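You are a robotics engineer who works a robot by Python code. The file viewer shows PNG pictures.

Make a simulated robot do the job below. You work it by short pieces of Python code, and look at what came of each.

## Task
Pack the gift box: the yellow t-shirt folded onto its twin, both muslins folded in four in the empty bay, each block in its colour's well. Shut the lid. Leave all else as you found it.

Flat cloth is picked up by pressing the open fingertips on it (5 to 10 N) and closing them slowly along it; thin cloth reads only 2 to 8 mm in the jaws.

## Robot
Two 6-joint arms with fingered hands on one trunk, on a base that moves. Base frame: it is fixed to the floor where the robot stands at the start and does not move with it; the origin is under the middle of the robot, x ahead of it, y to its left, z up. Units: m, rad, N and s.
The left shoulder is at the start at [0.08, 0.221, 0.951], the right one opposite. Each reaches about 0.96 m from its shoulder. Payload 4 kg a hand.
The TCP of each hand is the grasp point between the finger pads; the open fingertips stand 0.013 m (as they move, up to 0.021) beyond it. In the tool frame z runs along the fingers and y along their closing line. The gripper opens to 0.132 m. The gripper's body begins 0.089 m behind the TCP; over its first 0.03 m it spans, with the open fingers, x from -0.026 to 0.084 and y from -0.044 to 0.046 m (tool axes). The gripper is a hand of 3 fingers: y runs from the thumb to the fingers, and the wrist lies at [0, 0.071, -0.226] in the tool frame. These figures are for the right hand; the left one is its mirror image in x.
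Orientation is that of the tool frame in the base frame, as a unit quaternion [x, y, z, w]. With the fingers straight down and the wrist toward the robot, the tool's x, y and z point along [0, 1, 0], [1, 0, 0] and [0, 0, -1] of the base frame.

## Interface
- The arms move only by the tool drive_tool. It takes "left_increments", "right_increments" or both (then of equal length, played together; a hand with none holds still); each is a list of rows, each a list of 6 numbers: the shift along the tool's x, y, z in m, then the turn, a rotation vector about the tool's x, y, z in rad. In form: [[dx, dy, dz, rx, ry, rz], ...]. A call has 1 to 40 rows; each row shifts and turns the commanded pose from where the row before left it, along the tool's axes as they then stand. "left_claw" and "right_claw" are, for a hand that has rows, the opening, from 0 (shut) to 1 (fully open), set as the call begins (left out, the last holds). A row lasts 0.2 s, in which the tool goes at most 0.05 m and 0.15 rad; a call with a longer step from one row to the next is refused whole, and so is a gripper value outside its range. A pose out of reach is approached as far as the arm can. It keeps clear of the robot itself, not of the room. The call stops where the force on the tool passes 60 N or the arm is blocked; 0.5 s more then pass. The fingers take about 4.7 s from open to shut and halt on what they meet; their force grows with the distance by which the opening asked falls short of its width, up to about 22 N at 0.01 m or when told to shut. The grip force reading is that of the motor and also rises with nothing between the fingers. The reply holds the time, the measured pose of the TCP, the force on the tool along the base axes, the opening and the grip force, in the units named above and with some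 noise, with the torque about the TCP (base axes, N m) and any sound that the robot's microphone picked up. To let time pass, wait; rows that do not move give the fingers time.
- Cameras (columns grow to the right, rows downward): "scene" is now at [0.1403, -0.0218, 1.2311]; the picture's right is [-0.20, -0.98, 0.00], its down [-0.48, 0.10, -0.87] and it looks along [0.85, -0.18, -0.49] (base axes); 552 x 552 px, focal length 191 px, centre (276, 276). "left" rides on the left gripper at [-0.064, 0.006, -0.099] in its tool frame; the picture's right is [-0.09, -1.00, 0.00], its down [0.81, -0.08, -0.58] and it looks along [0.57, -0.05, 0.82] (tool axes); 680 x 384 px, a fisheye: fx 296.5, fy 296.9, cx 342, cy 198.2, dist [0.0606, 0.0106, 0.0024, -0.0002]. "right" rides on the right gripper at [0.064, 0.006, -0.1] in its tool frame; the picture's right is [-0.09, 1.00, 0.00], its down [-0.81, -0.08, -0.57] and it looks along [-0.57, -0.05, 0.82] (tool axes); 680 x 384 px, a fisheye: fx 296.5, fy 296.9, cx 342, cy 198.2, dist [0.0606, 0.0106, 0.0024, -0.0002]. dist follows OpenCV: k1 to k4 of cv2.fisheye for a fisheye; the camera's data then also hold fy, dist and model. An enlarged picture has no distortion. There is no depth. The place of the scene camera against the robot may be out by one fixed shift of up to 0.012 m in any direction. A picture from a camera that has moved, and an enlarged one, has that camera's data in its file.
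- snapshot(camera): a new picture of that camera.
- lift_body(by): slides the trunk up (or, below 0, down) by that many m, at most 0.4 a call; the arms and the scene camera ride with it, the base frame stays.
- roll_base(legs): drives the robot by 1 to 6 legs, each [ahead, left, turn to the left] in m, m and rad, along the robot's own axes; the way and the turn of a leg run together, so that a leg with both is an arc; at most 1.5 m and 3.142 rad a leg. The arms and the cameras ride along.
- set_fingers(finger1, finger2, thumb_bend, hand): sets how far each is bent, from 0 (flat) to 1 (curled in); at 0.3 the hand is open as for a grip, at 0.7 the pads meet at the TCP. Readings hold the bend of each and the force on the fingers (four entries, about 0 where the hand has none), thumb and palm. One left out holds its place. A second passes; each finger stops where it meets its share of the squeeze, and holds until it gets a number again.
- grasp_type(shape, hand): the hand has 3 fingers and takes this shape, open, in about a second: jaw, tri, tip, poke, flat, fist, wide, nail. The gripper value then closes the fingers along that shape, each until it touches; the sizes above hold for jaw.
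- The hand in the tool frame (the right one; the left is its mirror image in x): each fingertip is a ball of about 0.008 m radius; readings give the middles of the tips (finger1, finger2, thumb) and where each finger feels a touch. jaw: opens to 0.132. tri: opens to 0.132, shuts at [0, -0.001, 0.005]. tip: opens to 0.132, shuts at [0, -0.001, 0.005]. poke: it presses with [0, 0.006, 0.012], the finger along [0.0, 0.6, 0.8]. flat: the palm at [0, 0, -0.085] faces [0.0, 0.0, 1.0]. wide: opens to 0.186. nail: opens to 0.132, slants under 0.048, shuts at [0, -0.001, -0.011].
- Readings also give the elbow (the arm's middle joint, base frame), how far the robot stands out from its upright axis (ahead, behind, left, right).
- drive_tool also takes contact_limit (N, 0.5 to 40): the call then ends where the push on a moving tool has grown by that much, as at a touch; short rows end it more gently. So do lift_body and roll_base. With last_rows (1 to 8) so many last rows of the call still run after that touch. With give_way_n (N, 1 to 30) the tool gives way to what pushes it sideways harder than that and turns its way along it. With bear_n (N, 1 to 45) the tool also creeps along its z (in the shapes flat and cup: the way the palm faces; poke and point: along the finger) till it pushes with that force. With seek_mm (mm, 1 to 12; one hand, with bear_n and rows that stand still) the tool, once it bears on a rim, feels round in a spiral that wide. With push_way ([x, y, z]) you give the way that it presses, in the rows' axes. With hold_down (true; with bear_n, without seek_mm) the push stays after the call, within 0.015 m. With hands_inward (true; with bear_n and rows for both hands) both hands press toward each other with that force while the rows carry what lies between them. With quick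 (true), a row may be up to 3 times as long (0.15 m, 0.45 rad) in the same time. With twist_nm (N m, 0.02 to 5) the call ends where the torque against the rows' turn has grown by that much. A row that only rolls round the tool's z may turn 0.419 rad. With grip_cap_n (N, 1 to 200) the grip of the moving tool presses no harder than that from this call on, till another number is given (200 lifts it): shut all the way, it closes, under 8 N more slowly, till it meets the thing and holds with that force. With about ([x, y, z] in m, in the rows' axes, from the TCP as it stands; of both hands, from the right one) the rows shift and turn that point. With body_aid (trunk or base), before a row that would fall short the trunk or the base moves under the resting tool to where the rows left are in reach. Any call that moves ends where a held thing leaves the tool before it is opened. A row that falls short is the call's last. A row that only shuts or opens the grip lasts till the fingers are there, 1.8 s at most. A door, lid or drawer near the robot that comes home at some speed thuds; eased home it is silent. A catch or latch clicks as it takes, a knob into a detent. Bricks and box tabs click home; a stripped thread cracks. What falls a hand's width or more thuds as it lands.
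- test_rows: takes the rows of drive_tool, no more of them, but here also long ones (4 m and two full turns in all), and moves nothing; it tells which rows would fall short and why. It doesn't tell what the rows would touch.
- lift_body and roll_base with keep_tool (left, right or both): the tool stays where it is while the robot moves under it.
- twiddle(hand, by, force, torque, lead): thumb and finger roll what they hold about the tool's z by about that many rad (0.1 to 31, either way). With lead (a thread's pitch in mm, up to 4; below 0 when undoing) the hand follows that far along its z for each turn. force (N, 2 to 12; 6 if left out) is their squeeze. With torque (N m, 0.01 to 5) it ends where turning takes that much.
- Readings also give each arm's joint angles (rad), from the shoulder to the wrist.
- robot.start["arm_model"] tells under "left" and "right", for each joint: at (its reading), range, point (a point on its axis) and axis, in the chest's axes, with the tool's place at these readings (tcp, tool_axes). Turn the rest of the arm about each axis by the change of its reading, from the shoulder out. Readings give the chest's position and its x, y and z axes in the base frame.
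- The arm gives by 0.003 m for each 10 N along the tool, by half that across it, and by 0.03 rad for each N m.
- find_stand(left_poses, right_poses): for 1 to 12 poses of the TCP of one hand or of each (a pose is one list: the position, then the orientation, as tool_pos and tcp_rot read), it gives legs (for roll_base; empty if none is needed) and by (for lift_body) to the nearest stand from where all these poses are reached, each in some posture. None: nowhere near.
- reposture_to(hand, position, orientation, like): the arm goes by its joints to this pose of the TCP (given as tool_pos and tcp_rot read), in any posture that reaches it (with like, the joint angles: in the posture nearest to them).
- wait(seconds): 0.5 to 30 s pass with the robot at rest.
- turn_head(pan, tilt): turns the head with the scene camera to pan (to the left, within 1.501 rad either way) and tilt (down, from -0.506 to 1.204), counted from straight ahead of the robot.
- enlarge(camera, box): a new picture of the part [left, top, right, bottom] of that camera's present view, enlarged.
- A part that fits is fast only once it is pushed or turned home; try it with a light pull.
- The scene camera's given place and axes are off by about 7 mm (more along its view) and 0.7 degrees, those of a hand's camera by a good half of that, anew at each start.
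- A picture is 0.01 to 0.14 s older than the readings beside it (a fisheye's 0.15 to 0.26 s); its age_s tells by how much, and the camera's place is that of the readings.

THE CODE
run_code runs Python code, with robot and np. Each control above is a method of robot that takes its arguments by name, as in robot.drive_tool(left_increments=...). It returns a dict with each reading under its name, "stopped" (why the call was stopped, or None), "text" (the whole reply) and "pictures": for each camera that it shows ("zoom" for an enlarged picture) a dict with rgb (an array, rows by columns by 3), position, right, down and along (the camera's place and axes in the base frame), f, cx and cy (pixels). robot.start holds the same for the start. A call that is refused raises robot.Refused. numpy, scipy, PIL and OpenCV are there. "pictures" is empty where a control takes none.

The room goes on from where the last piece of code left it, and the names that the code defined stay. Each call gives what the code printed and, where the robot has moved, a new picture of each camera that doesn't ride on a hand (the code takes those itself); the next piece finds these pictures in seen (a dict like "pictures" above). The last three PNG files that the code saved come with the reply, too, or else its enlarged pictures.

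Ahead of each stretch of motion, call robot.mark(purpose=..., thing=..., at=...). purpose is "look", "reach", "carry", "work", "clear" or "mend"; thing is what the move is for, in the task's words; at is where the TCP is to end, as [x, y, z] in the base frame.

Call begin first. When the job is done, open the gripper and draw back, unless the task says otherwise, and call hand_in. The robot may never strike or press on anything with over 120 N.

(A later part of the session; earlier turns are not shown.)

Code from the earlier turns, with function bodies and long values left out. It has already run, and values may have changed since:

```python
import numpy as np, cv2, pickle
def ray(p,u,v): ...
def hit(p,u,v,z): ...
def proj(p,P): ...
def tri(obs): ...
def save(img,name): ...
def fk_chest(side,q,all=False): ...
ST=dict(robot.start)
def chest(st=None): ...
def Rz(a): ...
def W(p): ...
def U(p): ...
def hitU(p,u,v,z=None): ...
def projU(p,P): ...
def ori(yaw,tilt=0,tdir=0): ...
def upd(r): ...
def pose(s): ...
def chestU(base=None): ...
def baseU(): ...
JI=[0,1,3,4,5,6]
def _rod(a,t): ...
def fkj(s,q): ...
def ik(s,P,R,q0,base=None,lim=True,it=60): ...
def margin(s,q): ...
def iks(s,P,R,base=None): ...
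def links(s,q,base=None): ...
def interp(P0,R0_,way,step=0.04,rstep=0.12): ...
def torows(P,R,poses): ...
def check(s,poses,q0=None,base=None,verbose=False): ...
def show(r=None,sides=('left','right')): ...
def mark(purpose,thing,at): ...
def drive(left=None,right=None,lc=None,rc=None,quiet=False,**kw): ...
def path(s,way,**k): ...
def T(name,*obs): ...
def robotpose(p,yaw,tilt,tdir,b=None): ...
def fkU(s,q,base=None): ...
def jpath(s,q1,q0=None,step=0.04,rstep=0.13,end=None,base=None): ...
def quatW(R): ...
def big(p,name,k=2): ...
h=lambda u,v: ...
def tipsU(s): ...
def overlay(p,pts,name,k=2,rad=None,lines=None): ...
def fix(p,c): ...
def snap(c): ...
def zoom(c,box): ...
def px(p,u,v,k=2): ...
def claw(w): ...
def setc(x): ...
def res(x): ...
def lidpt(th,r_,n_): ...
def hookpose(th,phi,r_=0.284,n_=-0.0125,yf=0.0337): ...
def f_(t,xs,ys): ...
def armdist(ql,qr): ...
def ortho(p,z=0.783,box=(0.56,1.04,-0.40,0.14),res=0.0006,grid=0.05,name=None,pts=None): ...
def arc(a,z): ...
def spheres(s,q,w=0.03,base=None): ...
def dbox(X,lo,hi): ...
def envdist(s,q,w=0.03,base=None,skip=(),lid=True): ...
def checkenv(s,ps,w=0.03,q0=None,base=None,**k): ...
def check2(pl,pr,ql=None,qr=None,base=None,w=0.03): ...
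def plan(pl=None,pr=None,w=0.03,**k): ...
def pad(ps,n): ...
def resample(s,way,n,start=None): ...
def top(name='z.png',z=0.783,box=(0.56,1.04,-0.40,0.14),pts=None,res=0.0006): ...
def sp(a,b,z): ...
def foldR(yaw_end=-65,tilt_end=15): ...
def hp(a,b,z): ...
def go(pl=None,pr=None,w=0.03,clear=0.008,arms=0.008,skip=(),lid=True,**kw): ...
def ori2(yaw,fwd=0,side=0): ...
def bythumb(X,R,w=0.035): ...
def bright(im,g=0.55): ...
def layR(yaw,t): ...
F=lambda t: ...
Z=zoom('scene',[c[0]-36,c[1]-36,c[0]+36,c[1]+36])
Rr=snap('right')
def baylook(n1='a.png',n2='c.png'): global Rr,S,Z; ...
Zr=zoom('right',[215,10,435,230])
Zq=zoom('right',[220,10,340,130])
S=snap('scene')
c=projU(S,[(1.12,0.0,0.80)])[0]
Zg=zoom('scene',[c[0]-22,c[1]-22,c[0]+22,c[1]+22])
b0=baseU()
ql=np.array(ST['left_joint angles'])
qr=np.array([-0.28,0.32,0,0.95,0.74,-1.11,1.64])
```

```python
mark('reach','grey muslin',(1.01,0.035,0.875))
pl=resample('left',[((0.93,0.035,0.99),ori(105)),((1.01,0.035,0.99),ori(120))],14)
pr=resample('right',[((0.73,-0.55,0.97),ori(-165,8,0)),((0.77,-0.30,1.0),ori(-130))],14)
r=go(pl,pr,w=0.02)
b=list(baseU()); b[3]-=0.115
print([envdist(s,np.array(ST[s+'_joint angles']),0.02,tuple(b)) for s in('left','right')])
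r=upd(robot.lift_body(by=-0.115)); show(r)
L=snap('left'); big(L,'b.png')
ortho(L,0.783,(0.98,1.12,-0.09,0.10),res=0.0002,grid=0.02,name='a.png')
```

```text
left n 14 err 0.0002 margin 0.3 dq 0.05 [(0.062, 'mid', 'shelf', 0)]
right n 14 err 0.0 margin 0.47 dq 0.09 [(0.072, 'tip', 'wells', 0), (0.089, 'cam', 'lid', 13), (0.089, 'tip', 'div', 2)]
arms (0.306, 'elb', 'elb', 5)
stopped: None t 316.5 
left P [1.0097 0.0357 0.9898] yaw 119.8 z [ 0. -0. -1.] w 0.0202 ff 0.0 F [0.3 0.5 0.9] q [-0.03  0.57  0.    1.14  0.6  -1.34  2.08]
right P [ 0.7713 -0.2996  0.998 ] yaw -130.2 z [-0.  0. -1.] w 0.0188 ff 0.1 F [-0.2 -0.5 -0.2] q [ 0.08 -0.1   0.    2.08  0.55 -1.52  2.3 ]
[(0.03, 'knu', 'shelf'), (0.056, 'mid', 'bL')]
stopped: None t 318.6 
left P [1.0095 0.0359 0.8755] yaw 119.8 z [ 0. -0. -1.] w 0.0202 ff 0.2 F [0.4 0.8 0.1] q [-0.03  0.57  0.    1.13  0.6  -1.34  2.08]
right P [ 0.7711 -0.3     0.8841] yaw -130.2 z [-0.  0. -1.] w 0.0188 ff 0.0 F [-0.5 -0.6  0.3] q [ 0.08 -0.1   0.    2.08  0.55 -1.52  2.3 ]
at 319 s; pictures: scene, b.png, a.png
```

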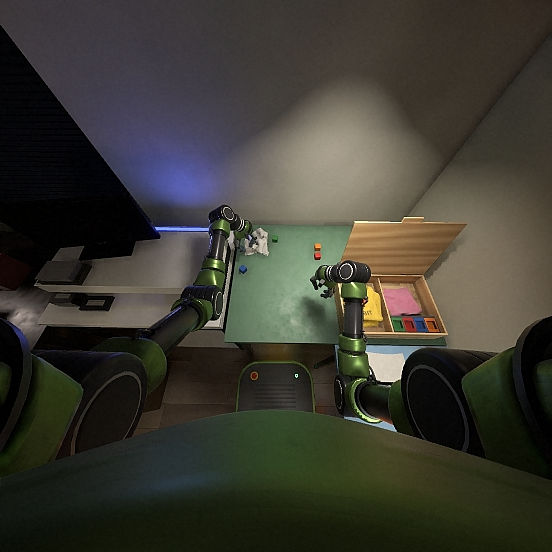

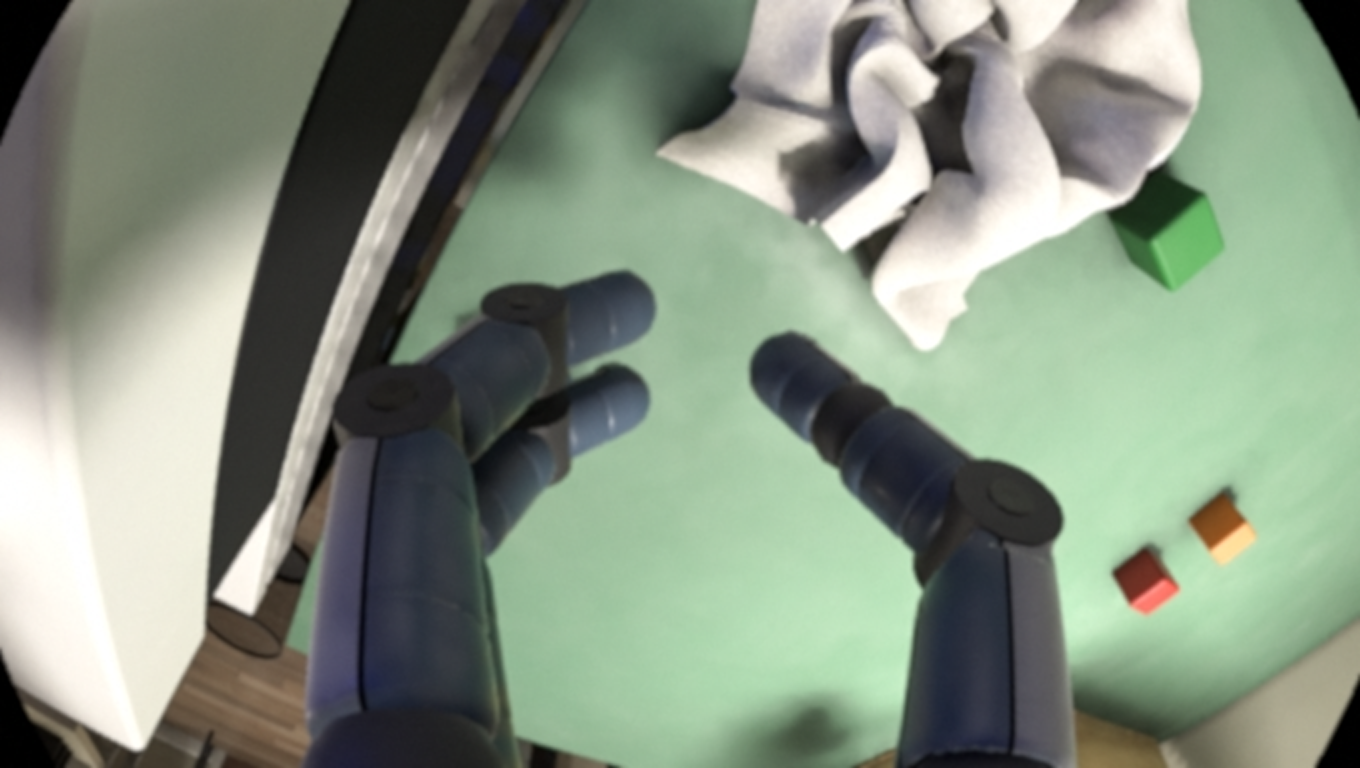

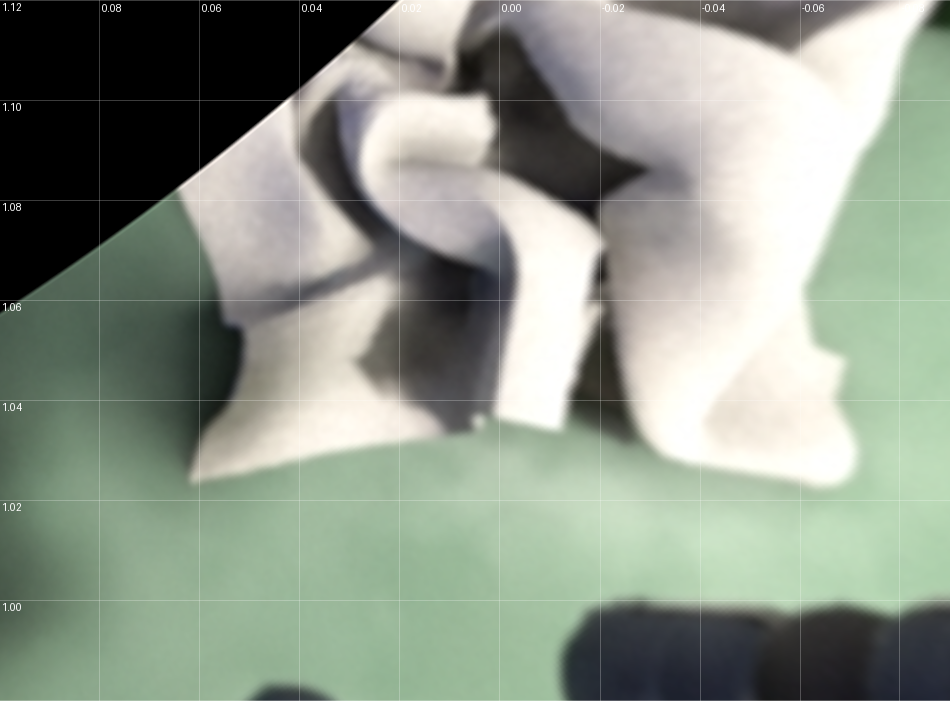

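```python
Zl=zoom('left',[315,0,495,180]); save(bright(Zl['rgb'],0.8),'b.png')
S=snap('scene'); c=projU(S,[(1.06,0.01,0.79)])[0]; print(c); Zg2=zoom('scene',[c[0]-18,c[1]-18,c[0]+18,c[1]+18]); save(bright(cv2.resize(Zg2['rgb'],None,fx=2,fy=2,interpolation=cv2.INTER_CUBIC),0.8),'a.png')
Rr=snap('right'); c=projU(Rr,[(1.06,0.01,0.79)])[0]; print(c); big(Rr,'c.png')
```

```text
[254.1196 248.9553]
[-14.1913 161.7374]
at 319 s; pictures: b.png, a.png, c.png
```

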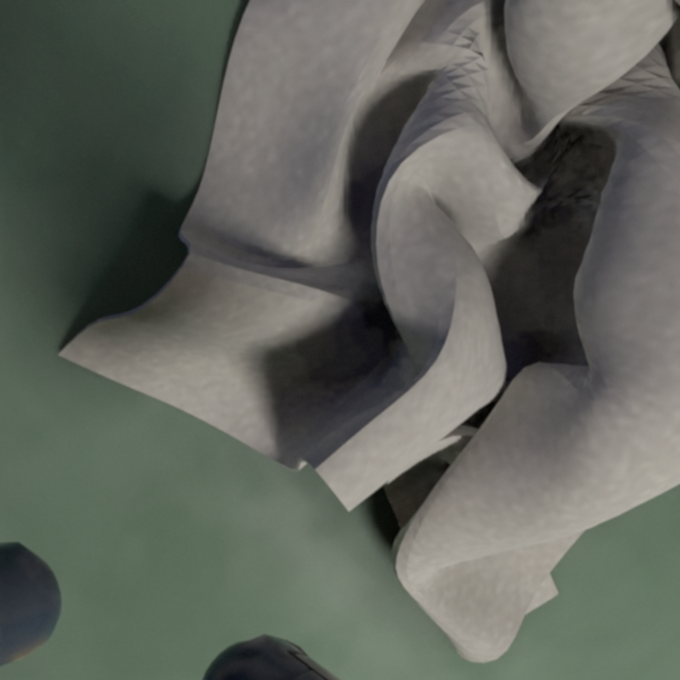

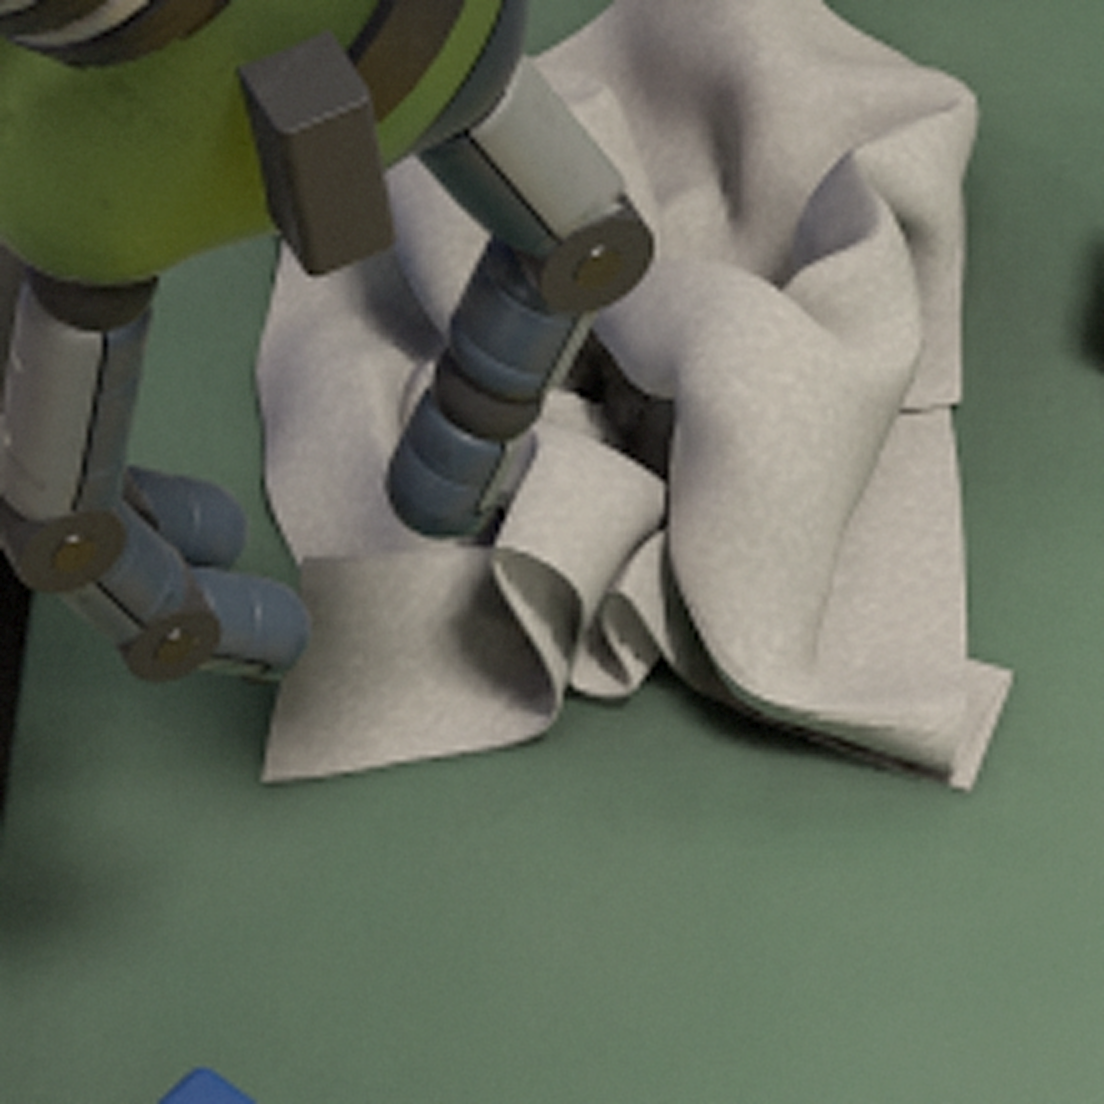

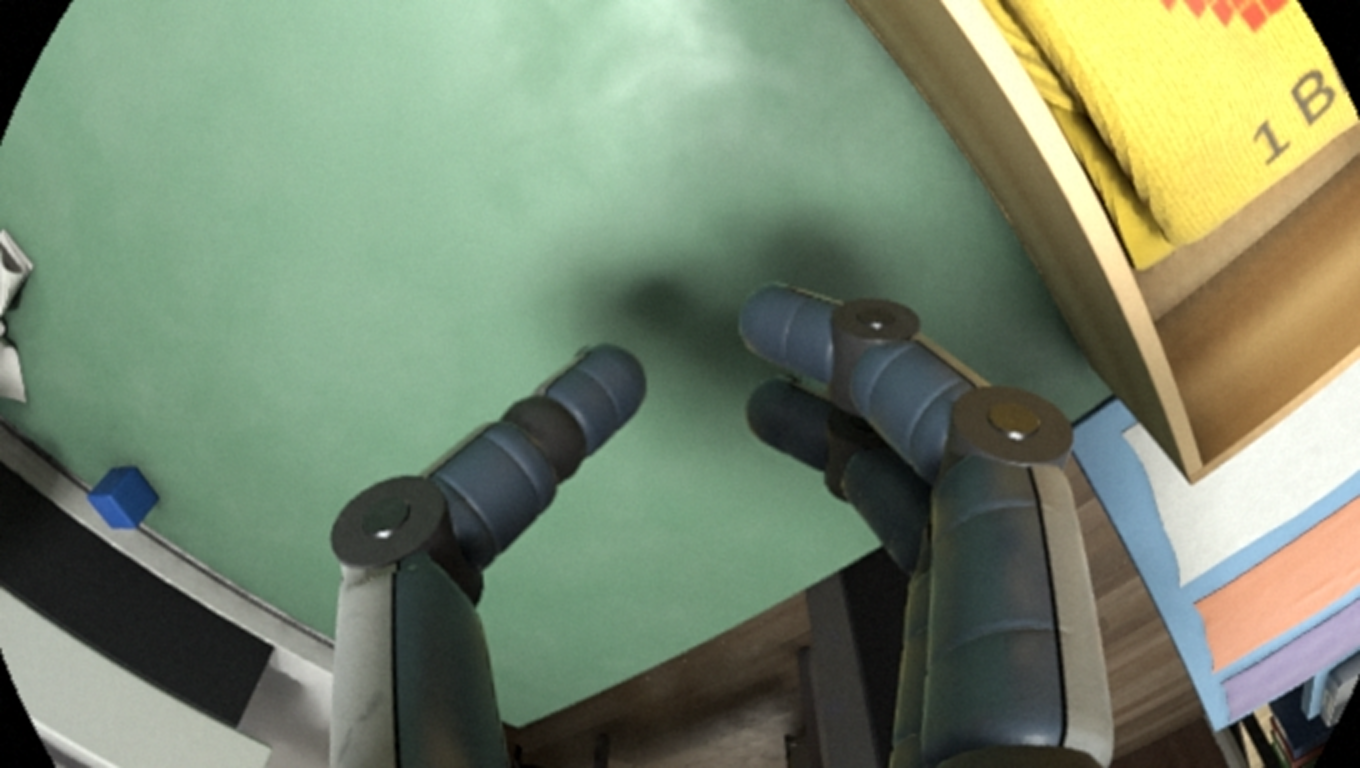

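```python
T('corner',(Zl,58,355),px(Zg2,262,781))
T('ridge L',(Zl,184,250),px(Zg2,300,560))
T('near edge bend',(Zl,295,468),px(Zg2,545,737))
T('loop top',(Zl,318,467),px(Zg2,497,556))
T('Rcorner far',(Zl,557,594),px(Zg2,1013,677))
for n,(a,b) in dict(e1=(95,322),e2=(150,298),r1=(270,275),r2=(350,298),n1=(180,405)).items():
    print(n,[hitU(Zl,a,b,z).round(3) for z in (0.782,0.79,0.80)])
```

```text
corner [1.0231 0.0608 0.7804] [0.0004 0.0004]
ridge L [1.0552 0.054  0.8017] [0.0005 0.0005]
near edge bend [1.0329 0.008  0.784 ] [0.0034 0.0034]
loop top [1.0424 0.0157 0.8206] [0.0005 0.0005]
Rcorner far [ 1.0476 -0.0713  0.78  ] [0.0004 0.0004]
e1 [array([1.033, 0.059, 0.782]), array([1.034, 0.059, 0.79 ]), array([1.036, 0.06 , 0.8  ])]
e2 [array([1.043, 0.052, 0.782]), array([1.044, 0.053, 0.79 ]), array([1.045, 0.054, 0.8  ])]
r1 [array([1.06 , 0.035, 0.782]), array([1.061, 0.037, 0.79 ]), array([1.061, 0.039, 0.8  ])]
r2 [array([1.067, 0.019, 0.782]), array([1.067, 0.021, 0.79 ]), array([1.066, 0.024, 0.8  ])]
n1 [array([1.03 , 0.034, 0.782]), array([1.031, 0.036, 0.79 ]), array([1.033, 0.038, 0.8  ])]
at 319 s; pictures: none, as the robot has not moved
```

```python
RL=ori(135); Pt=np.array([1.0485,0.036,0.799]); yv=RL[:,1]
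mark('reach','grey muslin',Pt)
pl=path('left',[(Pt+0.018*yv+[0,0,0.04],RL,3),(Pt+0.014*yv+[0,0,0.012],RL,3),(Pt+0.004*yv+[0,0,0.003],RL,2),(Pt,RL,1)])
plan(pl,None,w=0.02)
r=go(pl,None,w=0.02,clear=0.005)
r=drive(left=[pose('left')]*6,bear_n=7)
print(tipsU('left'))
Zl=zoom('left',[270,90,440,260]); save(bright(Zl['rgb'],0.8),'b.png')
S=snap('scene'); c=projU(S,[(1.06,0.01,0.79)])[0]; Zg2=zoom('scene',[c[0]-18,c[1]-18,c[0]+18,c[1]+18]); save(bright(cv2.resize(Zg2['rgb'],None,fx=2,fy=2,interpolation=cv2.INTER_CUBIC),0.8),'a.png')
```

```text
left n 9 err 0.0 margin 0.57 dq 0.09 q [-0.05  0.74  0.    0.61  0.6  -0.89  2.12] step 0.016 0.09 [(0.008, 'cam', 'shelf', 3)]
arms (0.303, 'elb', 'wrist', 8)
left n 9 err 0.0 margin 0.57 dq 0.09 [(0.008, 'cam', 'shelf', 3)]
arms (0.303, 'elb', 'wrist', 8)
stopped: None t 320.7 
left P [1.0488 0.0363 0.7983] yaw 135.3 z [ 0. -0. -1.] w 0.02 ff 0.2 F [-0.1  1.6  1.5] q [-0.05  0.72  0.    0.65  0.59 -0.9   2.14]
stopped: None t 322.1 
left P [1.0492 0.0358 0.7948] yaw 135.3 z [ 0.01 -0.01 -1.  ] w 0.0202 ff 0.0 F [-0.5  1.5  6.4] q [-0.05  0.73  0.    0.61  0.6  -0.88  2.12]
[[1.0453 0.0563 0.7897]
 [1.0278 0.0401 0.7897]
 [1.0627 0.0238 0.7909]]
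at 322 s; pictures: scene, b.png, a.png
```

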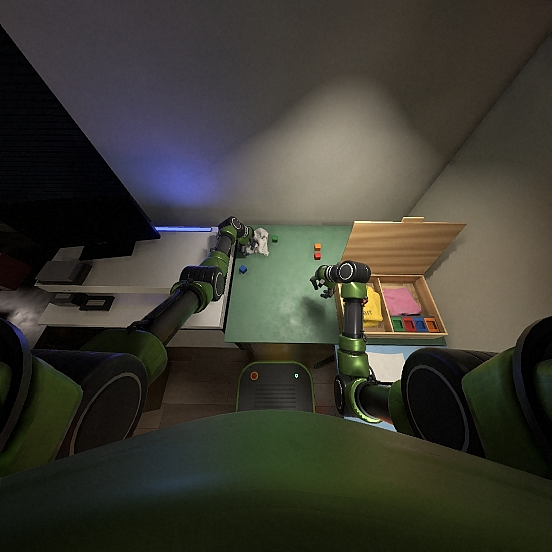

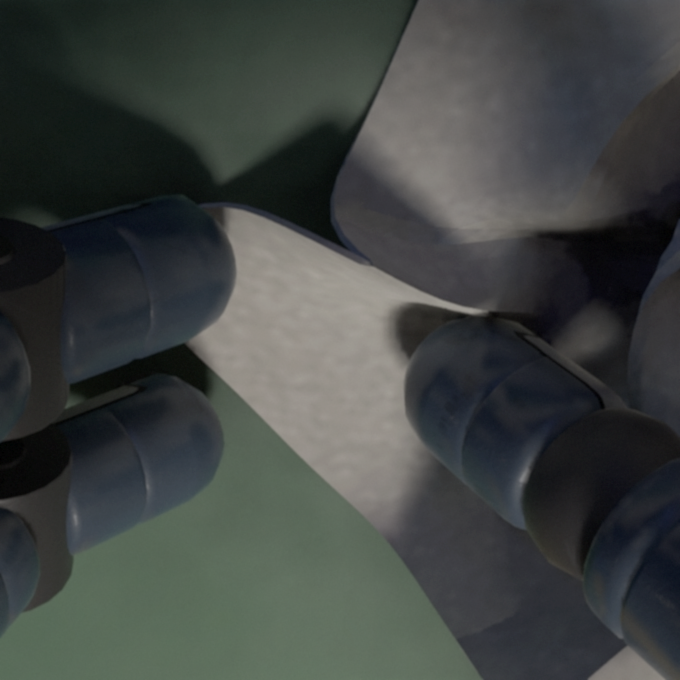

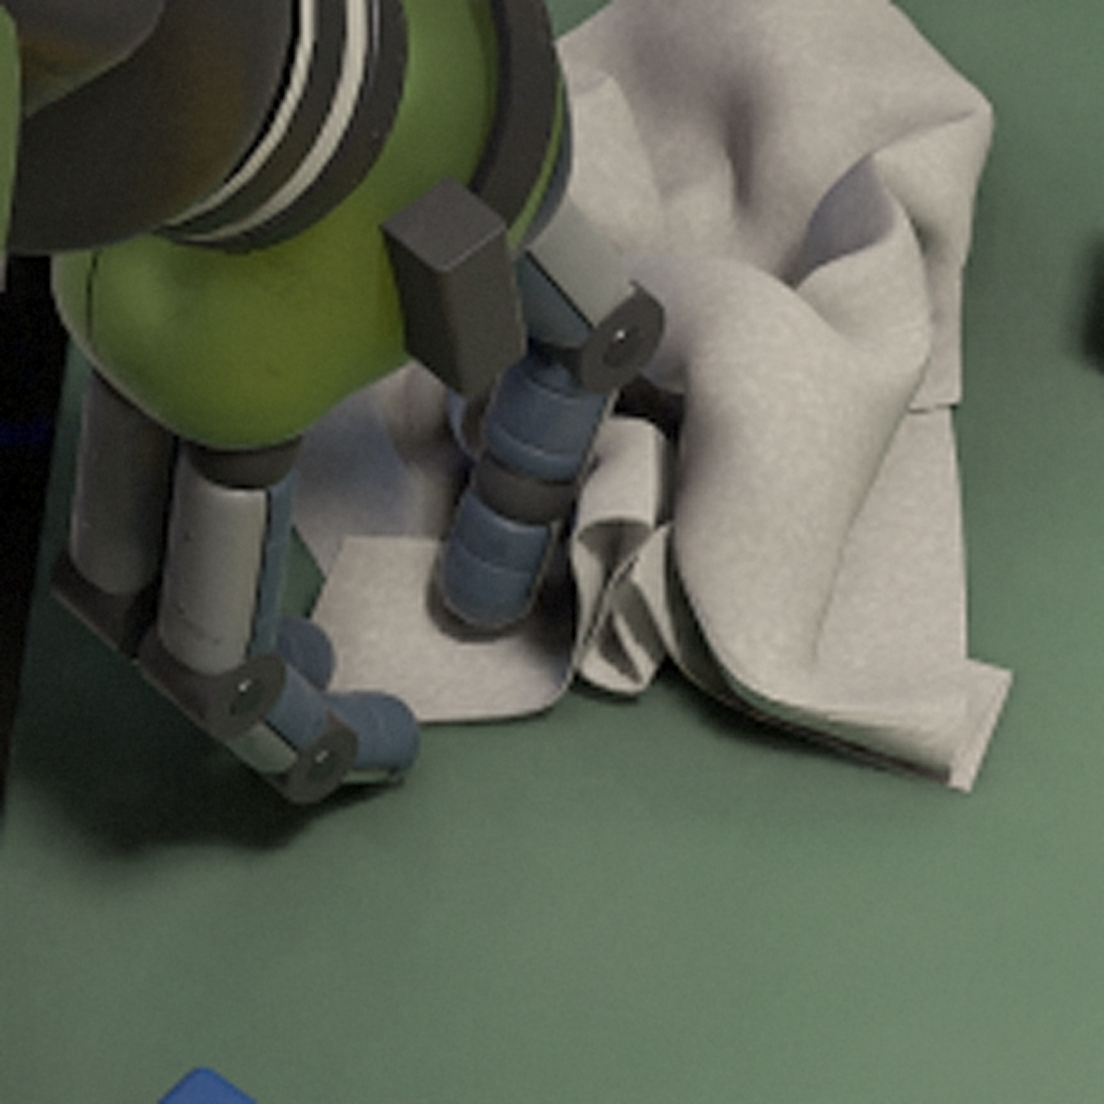

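```python
r=drive(left=[pose('left')]*7,lc=0,bear_n=7)
print(ST['left_fingertips'])
Zl=zoom('left',[270,90,440,260]); save(bright(Zl['rgb'],0.8),'b.png')
S=snap('scene'); c=projU(S,[(1.06,0.01,0.79)])[0]; Zg2=zoom('scene',[c[0]-18,c[1]-18,c[0]+18,c[1]+18]); save(bright(cv2.resize(Zg2['rgb'],None,fx=2,fy=2,interpolation=cv2.INTER_CUBIC),0.8),'a.png')
```

```text
stopped: None t 325.4 
left P [1.0492 0.0362 0.7941] yaw 135.3 z [ 0.   -0.01 -1.  ] w 0.0 ff 22.3 F [-0.8  1.9  6.4] q [-0.05  0.74  0.    0.61  0.6  -0.88  2.12]
[[-0.0121, 0.0004, 0.0037], [0.0118, 0.001, 0.005], [-0.0005, -0.001, 0.0025]]
at 325 s; pictures: scene, b.png, a.png
```

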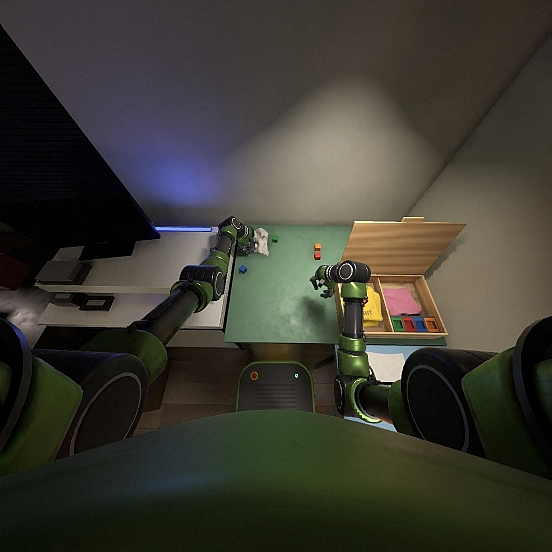

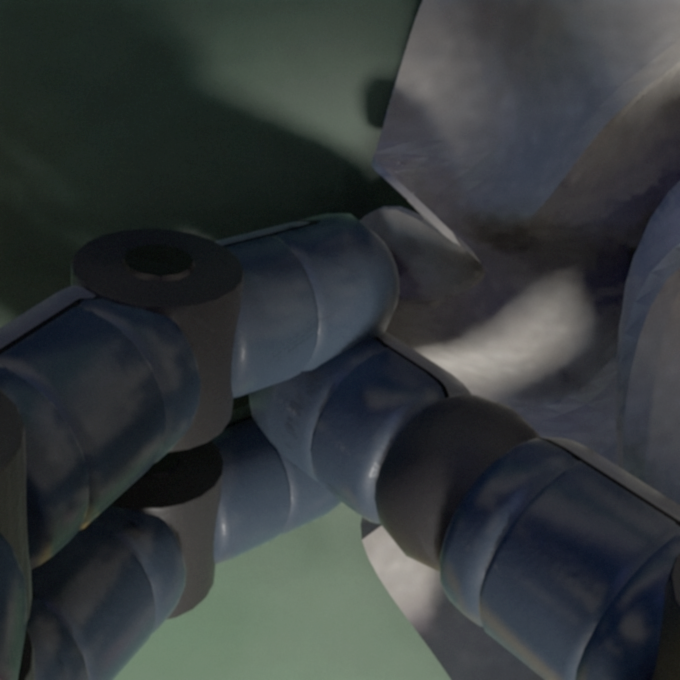

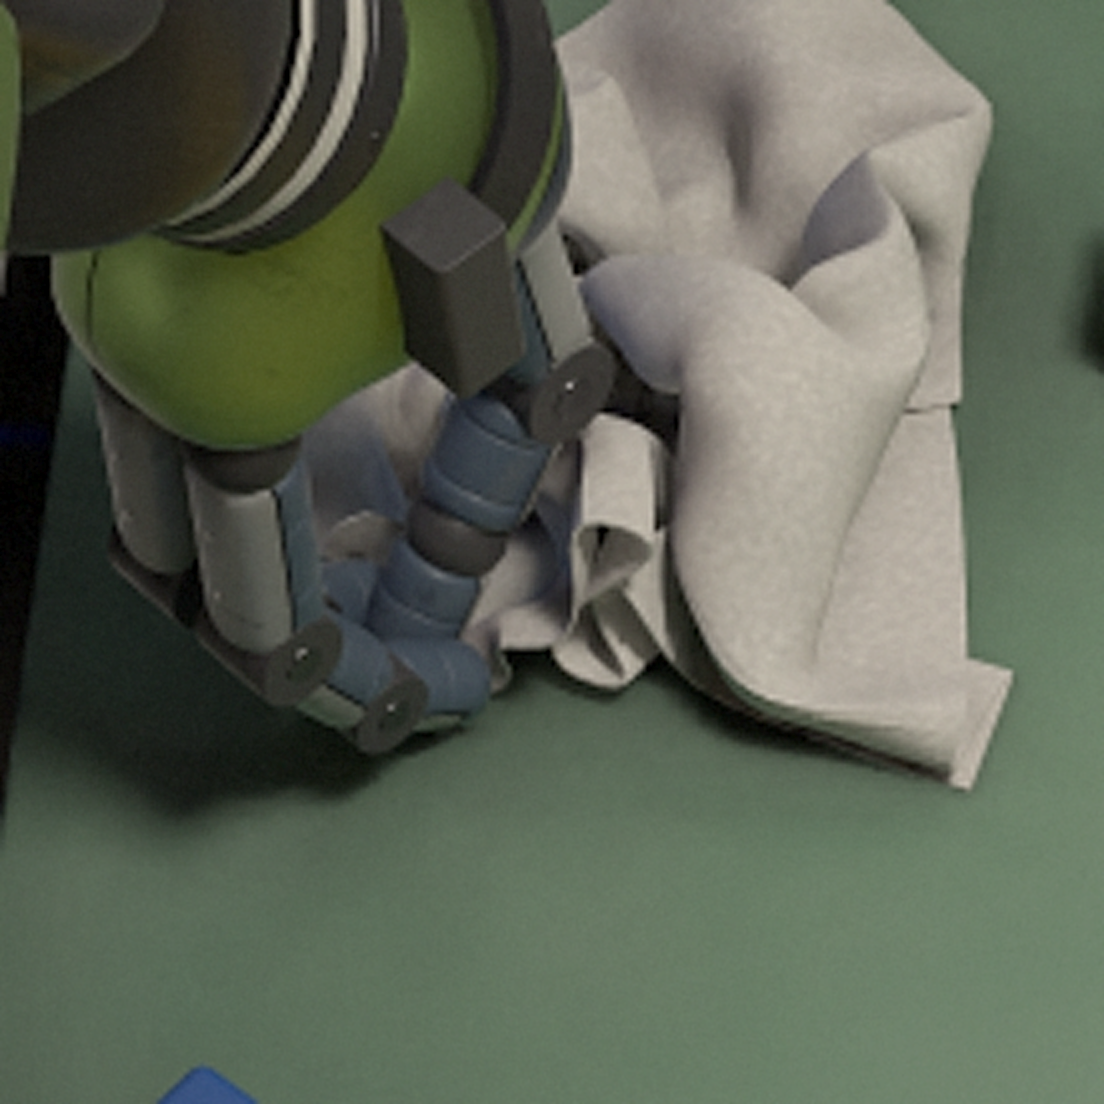

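```python
mark('carry','grey muslin',(1.04,0.034,0.825))
pl=path('left',[((1.048,0.036,0.805),RL,2),((1.04,0.034,0.825),RL,2)])
r=go(pl,None,w=0.0,clear=0.005)
print(ST['left_fingertips'])
Zl=zoom('left',[270,50,460,240]); save(bright(Zl['rgb'],0.8),'b.png')
S=snap('scene'); c=projU(S,[(1.06,0.01,0.79)])[0]; Zg2=zoom('scene',[c[0]-18,c[1]-18,c[0]+18,c[1]+18]); save(bright(cv2.resize(Zg2['rgb'],None,fx=2,fy=2,interpolation=cv2.INTER_CUBIC),0.8),'a.png')
```

```text
left n 4 err 0.0002 margin 0.57 dq 0.1 [(0.019, 'cam', 'shelf', 0)]
arms (0.303, 'elb', 'wrist', 0)
stopped: None t 326.7 
left P [1.0388 0.0337 0.8226] yaw 134.8 z [ 0.  0. -1.] w 0.0 ff 21.2 F [ 0.1  0.5 -0.1] q [-0.05  0.64  0.    0.86  0.53 -1.02  2.22]
[[-0.0121, 0.0004, 0.0037], [0.0118, 0.001, 0.005], [-0.0005, -0.001, 0.0025]]
at 327 s; pictures: scene, b.png, a.png
```

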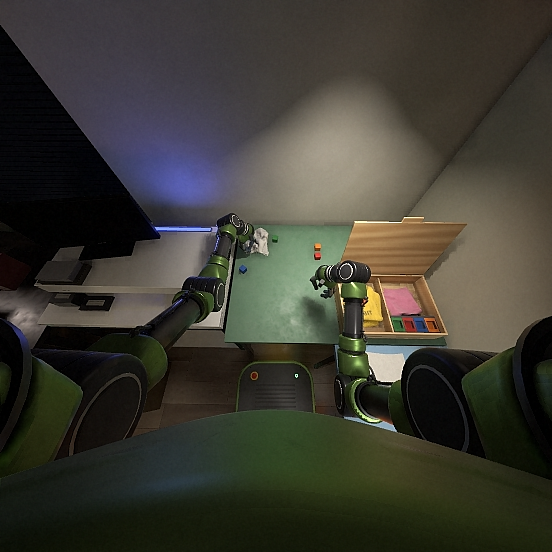

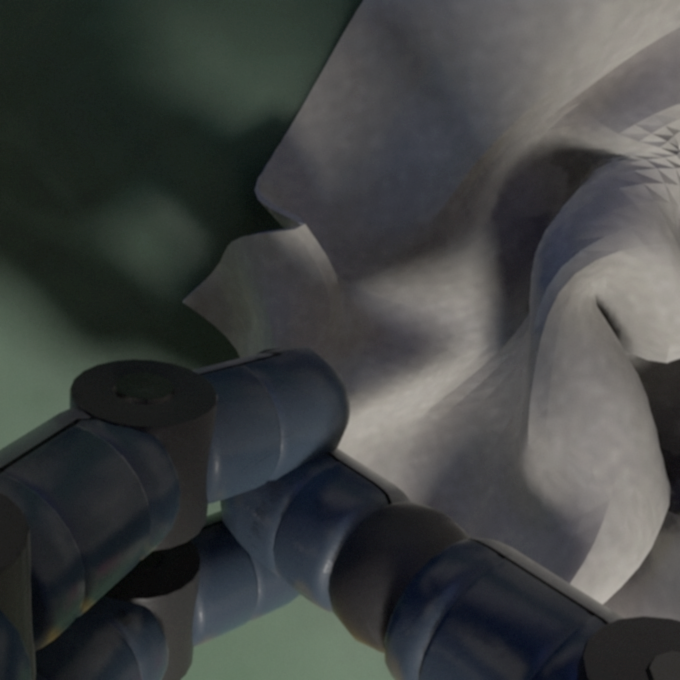

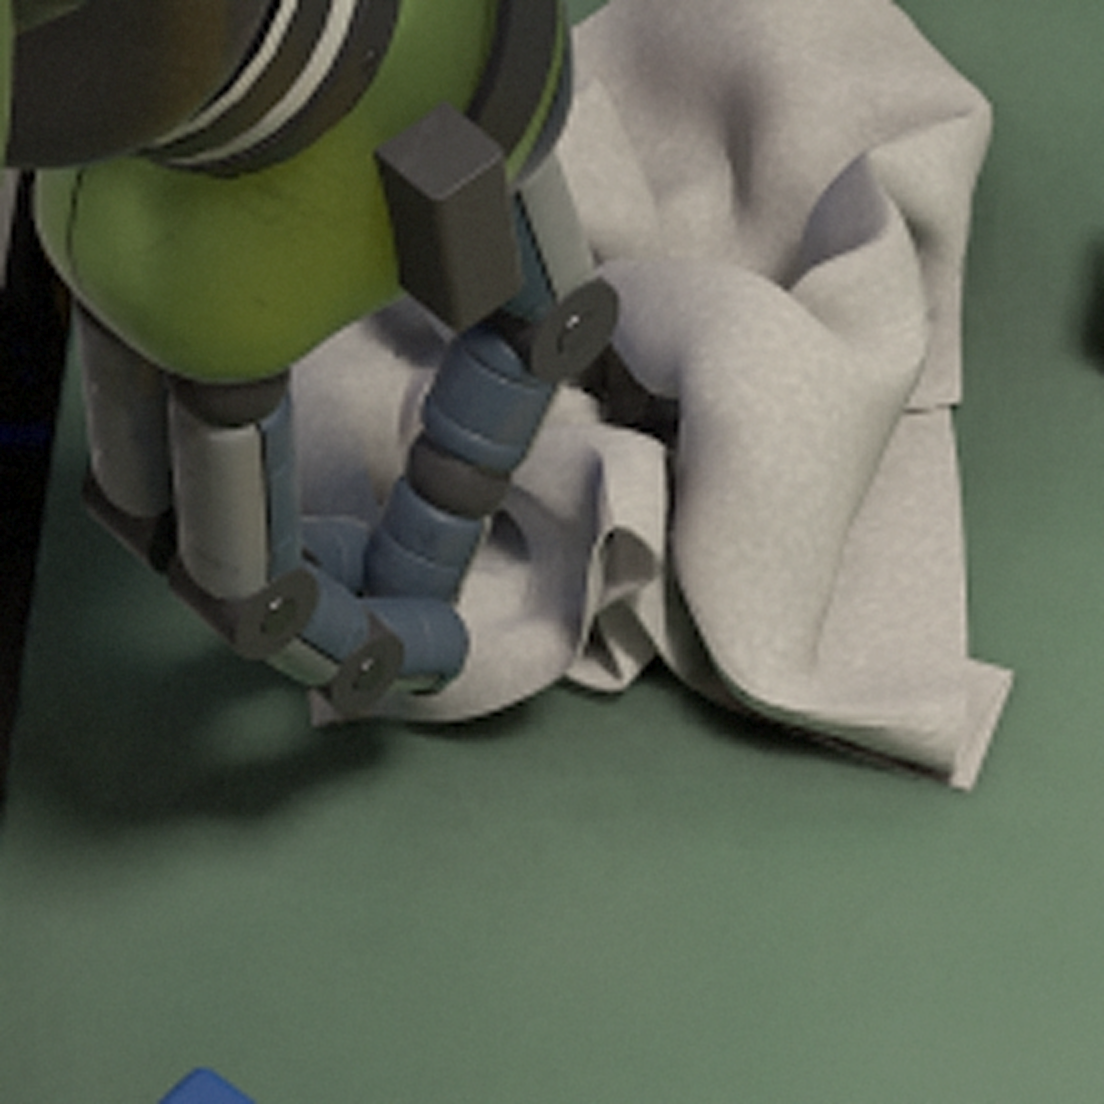

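```python
T('corner',(Zl,183,302),px(Zg2,313,725))
for n,(a,b) in dict(e1=(230,243),crestL=(305,225),zf=(257,190),c2=(335,300),n1=(240,355),flat=(430,290),flat2=(400,420),edge2=(310,90)).items():
    print(n,[hitU(Zl,a,b,z).round(3) for z in (0.782,0.79,0.80)])
for n,(a,b) in dict(n1=(380,716),n2=(450,722),n3=(520,705),n4=(570,665),hole=(510,540)).items():
    print(n,[hitU(*px(Zg2,a,b),z).round(3) for z in (0.782,0.79,0.80)])
L=snap('left'); ortho(L,0.786,(1.0,1.12,-0.03,0.10),res=0.00015,grid=0.01,name='a.png')
Zr=zoom('right',[0,100,90,220]); save(bright(Zr['rgb'],0.8),'c.png')
```

```text
corner [1.0346 0.052  0.7816] [0.0001 0.0001]
e1 [array([1.047, 0.054, 0.782]), array([1.049, 0.056, 0.79 ]), array([1.051, 0.059, 0.8  ])]
crestL [array([1.057, 0.049, 0.782]), array([1.059, 0.051, 0.79 ]), array([1.06 , 0.054, 0.8  ])]
zf [array([1.055, 0.058, 0.782]), array([1.056, 0.06 , 0.79 ]), array([1.058, 0.062, 0.8  ])]
c2 [array([1.054, 0.037, 0.782]), array([1.055, 0.04 , 0.79 ]), array([1.057, 0.043, 0.8  ])]
n1 [array([1.036, 0.039, 0.782]), array([1.038, 0.042, 0.79 ]), array([1.041, 0.045, 0.8  ])]
flat [array([1.066, 0.028, 0.782]), array([1.067, 0.032, 0.79 ]), array([1.068, 0.036, 0.8  ])]
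flat2 [array([1.049, 0.012, 0.782]), array([1.051, 0.016, 0.79 ]), array([1.053, 0.022, 0.8  ])]
edge2 [array([1.07 , 0.064, 0.782]), array([1.07 , 0.065, 0.79 ]), array([1.071, 0.067, 0.8  ])]
n1 [array([1.036, 0.04 , 0.782]), array([1.031, 0.039, 0.79 ]), array([1.023, 0.037, 0.8  ])]
n2 [array([1.035, 0.028, 0.782]), array([1.029, 0.027, 0.79 ]), array([1.022, 0.025, 0.8  ])]
n3 [array([1.039, 0.016, 0.782]), array([1.033, 0.015, 0.79 ]), array([1.026, 0.013, 0.8  ])]
n4 [array([1.048, 0.008, 0.782]), array([1.042, 0.006, 0.79 ]), array([1.034, 0.005, 0.8  ])]
hole [array([1.075, 0.02 , 0.782]), array([1.069, 0.019, 0.79 ]), array([1.062, 0.017, 0.8  ])]
at 328 s; pictures: a.png, c.png
```

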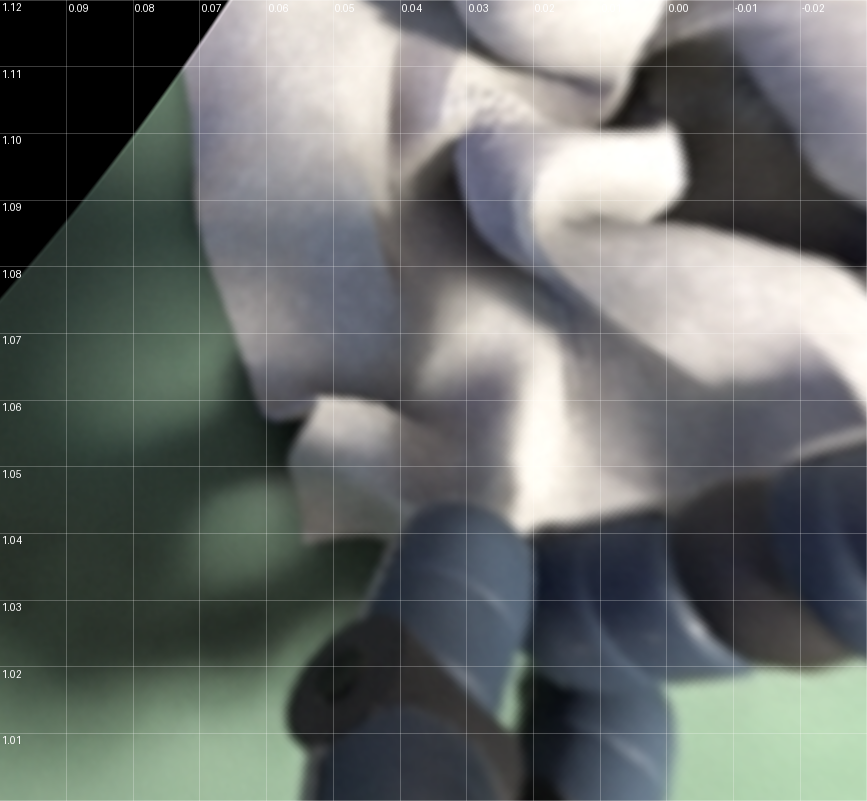

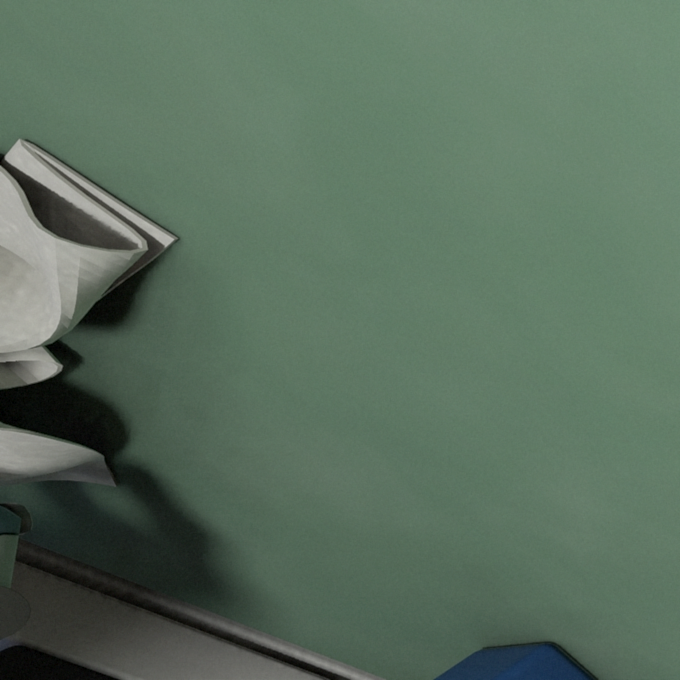

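```python
mark('mend','grey muslin',(0.988,0.018,0.795))
pl=path('left',[((1.043,0.039,0.80),RL,3)])
r=go(pl,None,w=0.0,clear=0.005,quiet=True)
r=drive(left=[pose('left')]*4,bear_n=3)
z0=pose('left')[0][2]
pl=path('left',[((0.988,0.018,z0),RL,6)])
r=go(pl,None,w=0.0,clear=0.005,bear_n=3)
mark('mend','grey muslin',(0.995,0.012,0.835))
pl=path('left',[((0.988,0.018,0.812),RL,2),((0.995,0.012,0.835),ori(105),5)])
r=go(pl,None,w=0.036,clear=0.005,lc=claw(0.036))
L=snap('left'); ortho(L,0.784,(0.94,1.10,-0.08,0.10),res=0.0002,grid=0.02,name='c.png')
Zl=zoom('left',[270,20,470,220]); save(bright(Zl['rgb'],0.8),'b.png')
S=snap('scene'); c=projU(S,[(1.05,0.0,0.79)])[0]; Zg2=zoom('scene',[c[0]-22,c[1]-22,c[0]+22,c[1]+22]); save(bright(cv2.resize(Zg2['rgb'],None,fx=2,fy=2,interpolation=cv2.INTER_CUBIC),0.8),'a.png')
```

```text
left n 3 err 0.0 margin 0.64 dq 0.07 [(0.017, 'cam', 'shelf', 2)]
arms (0.305, 'elb', 'wrist', 0)
stopped: None t 330.7 
left P [1.043  0.0389 0.798 ] yaw 134.8 z [-0.01 -0.   -1.  ] w 0.0 ff 21.9 F [-0.3  1.1  1.1] q [-0.04  0.7   0.    0.68  0.59 -0.93  2.14]
left n 6 err 0.0 margin 0.7 dq 0.08 [(0.019, 'mid', 'table', 5)]
arms (0.283, 'body', 'tknu', 5)
stopped: None t 332.6 
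left P [0.9883 0.0182 0.7945] yaw 135.3 z [ 0.01  0.01 -1.  ] w 0.0 ff 3.1 F [0.1 1.3 2. ] q [-0.09  0.47  0.    1.07  0.5  -1.02  2.29]
left n 7 err 0.0001 margin 0.64 dq 0.11 [(0.024, 'mid', 'table', 0), (0.046, 'knu', 'shelf', 4)]
arms (0.271, 'body', 'tknu', 0)
stopped: None t 334.5 
left P [0.9949 0.0118 0.8343] yaw 105.0 z [-0.   -0.01 -1.  ] w 0.0349 ff 0.0 F [ 0.4  1.2 -0.2] q [-0.06  0.59  0.    0.98  0.68 -1.38  1.82]
at 335 s; pictures: scene, c.png, b.png, a.png
```

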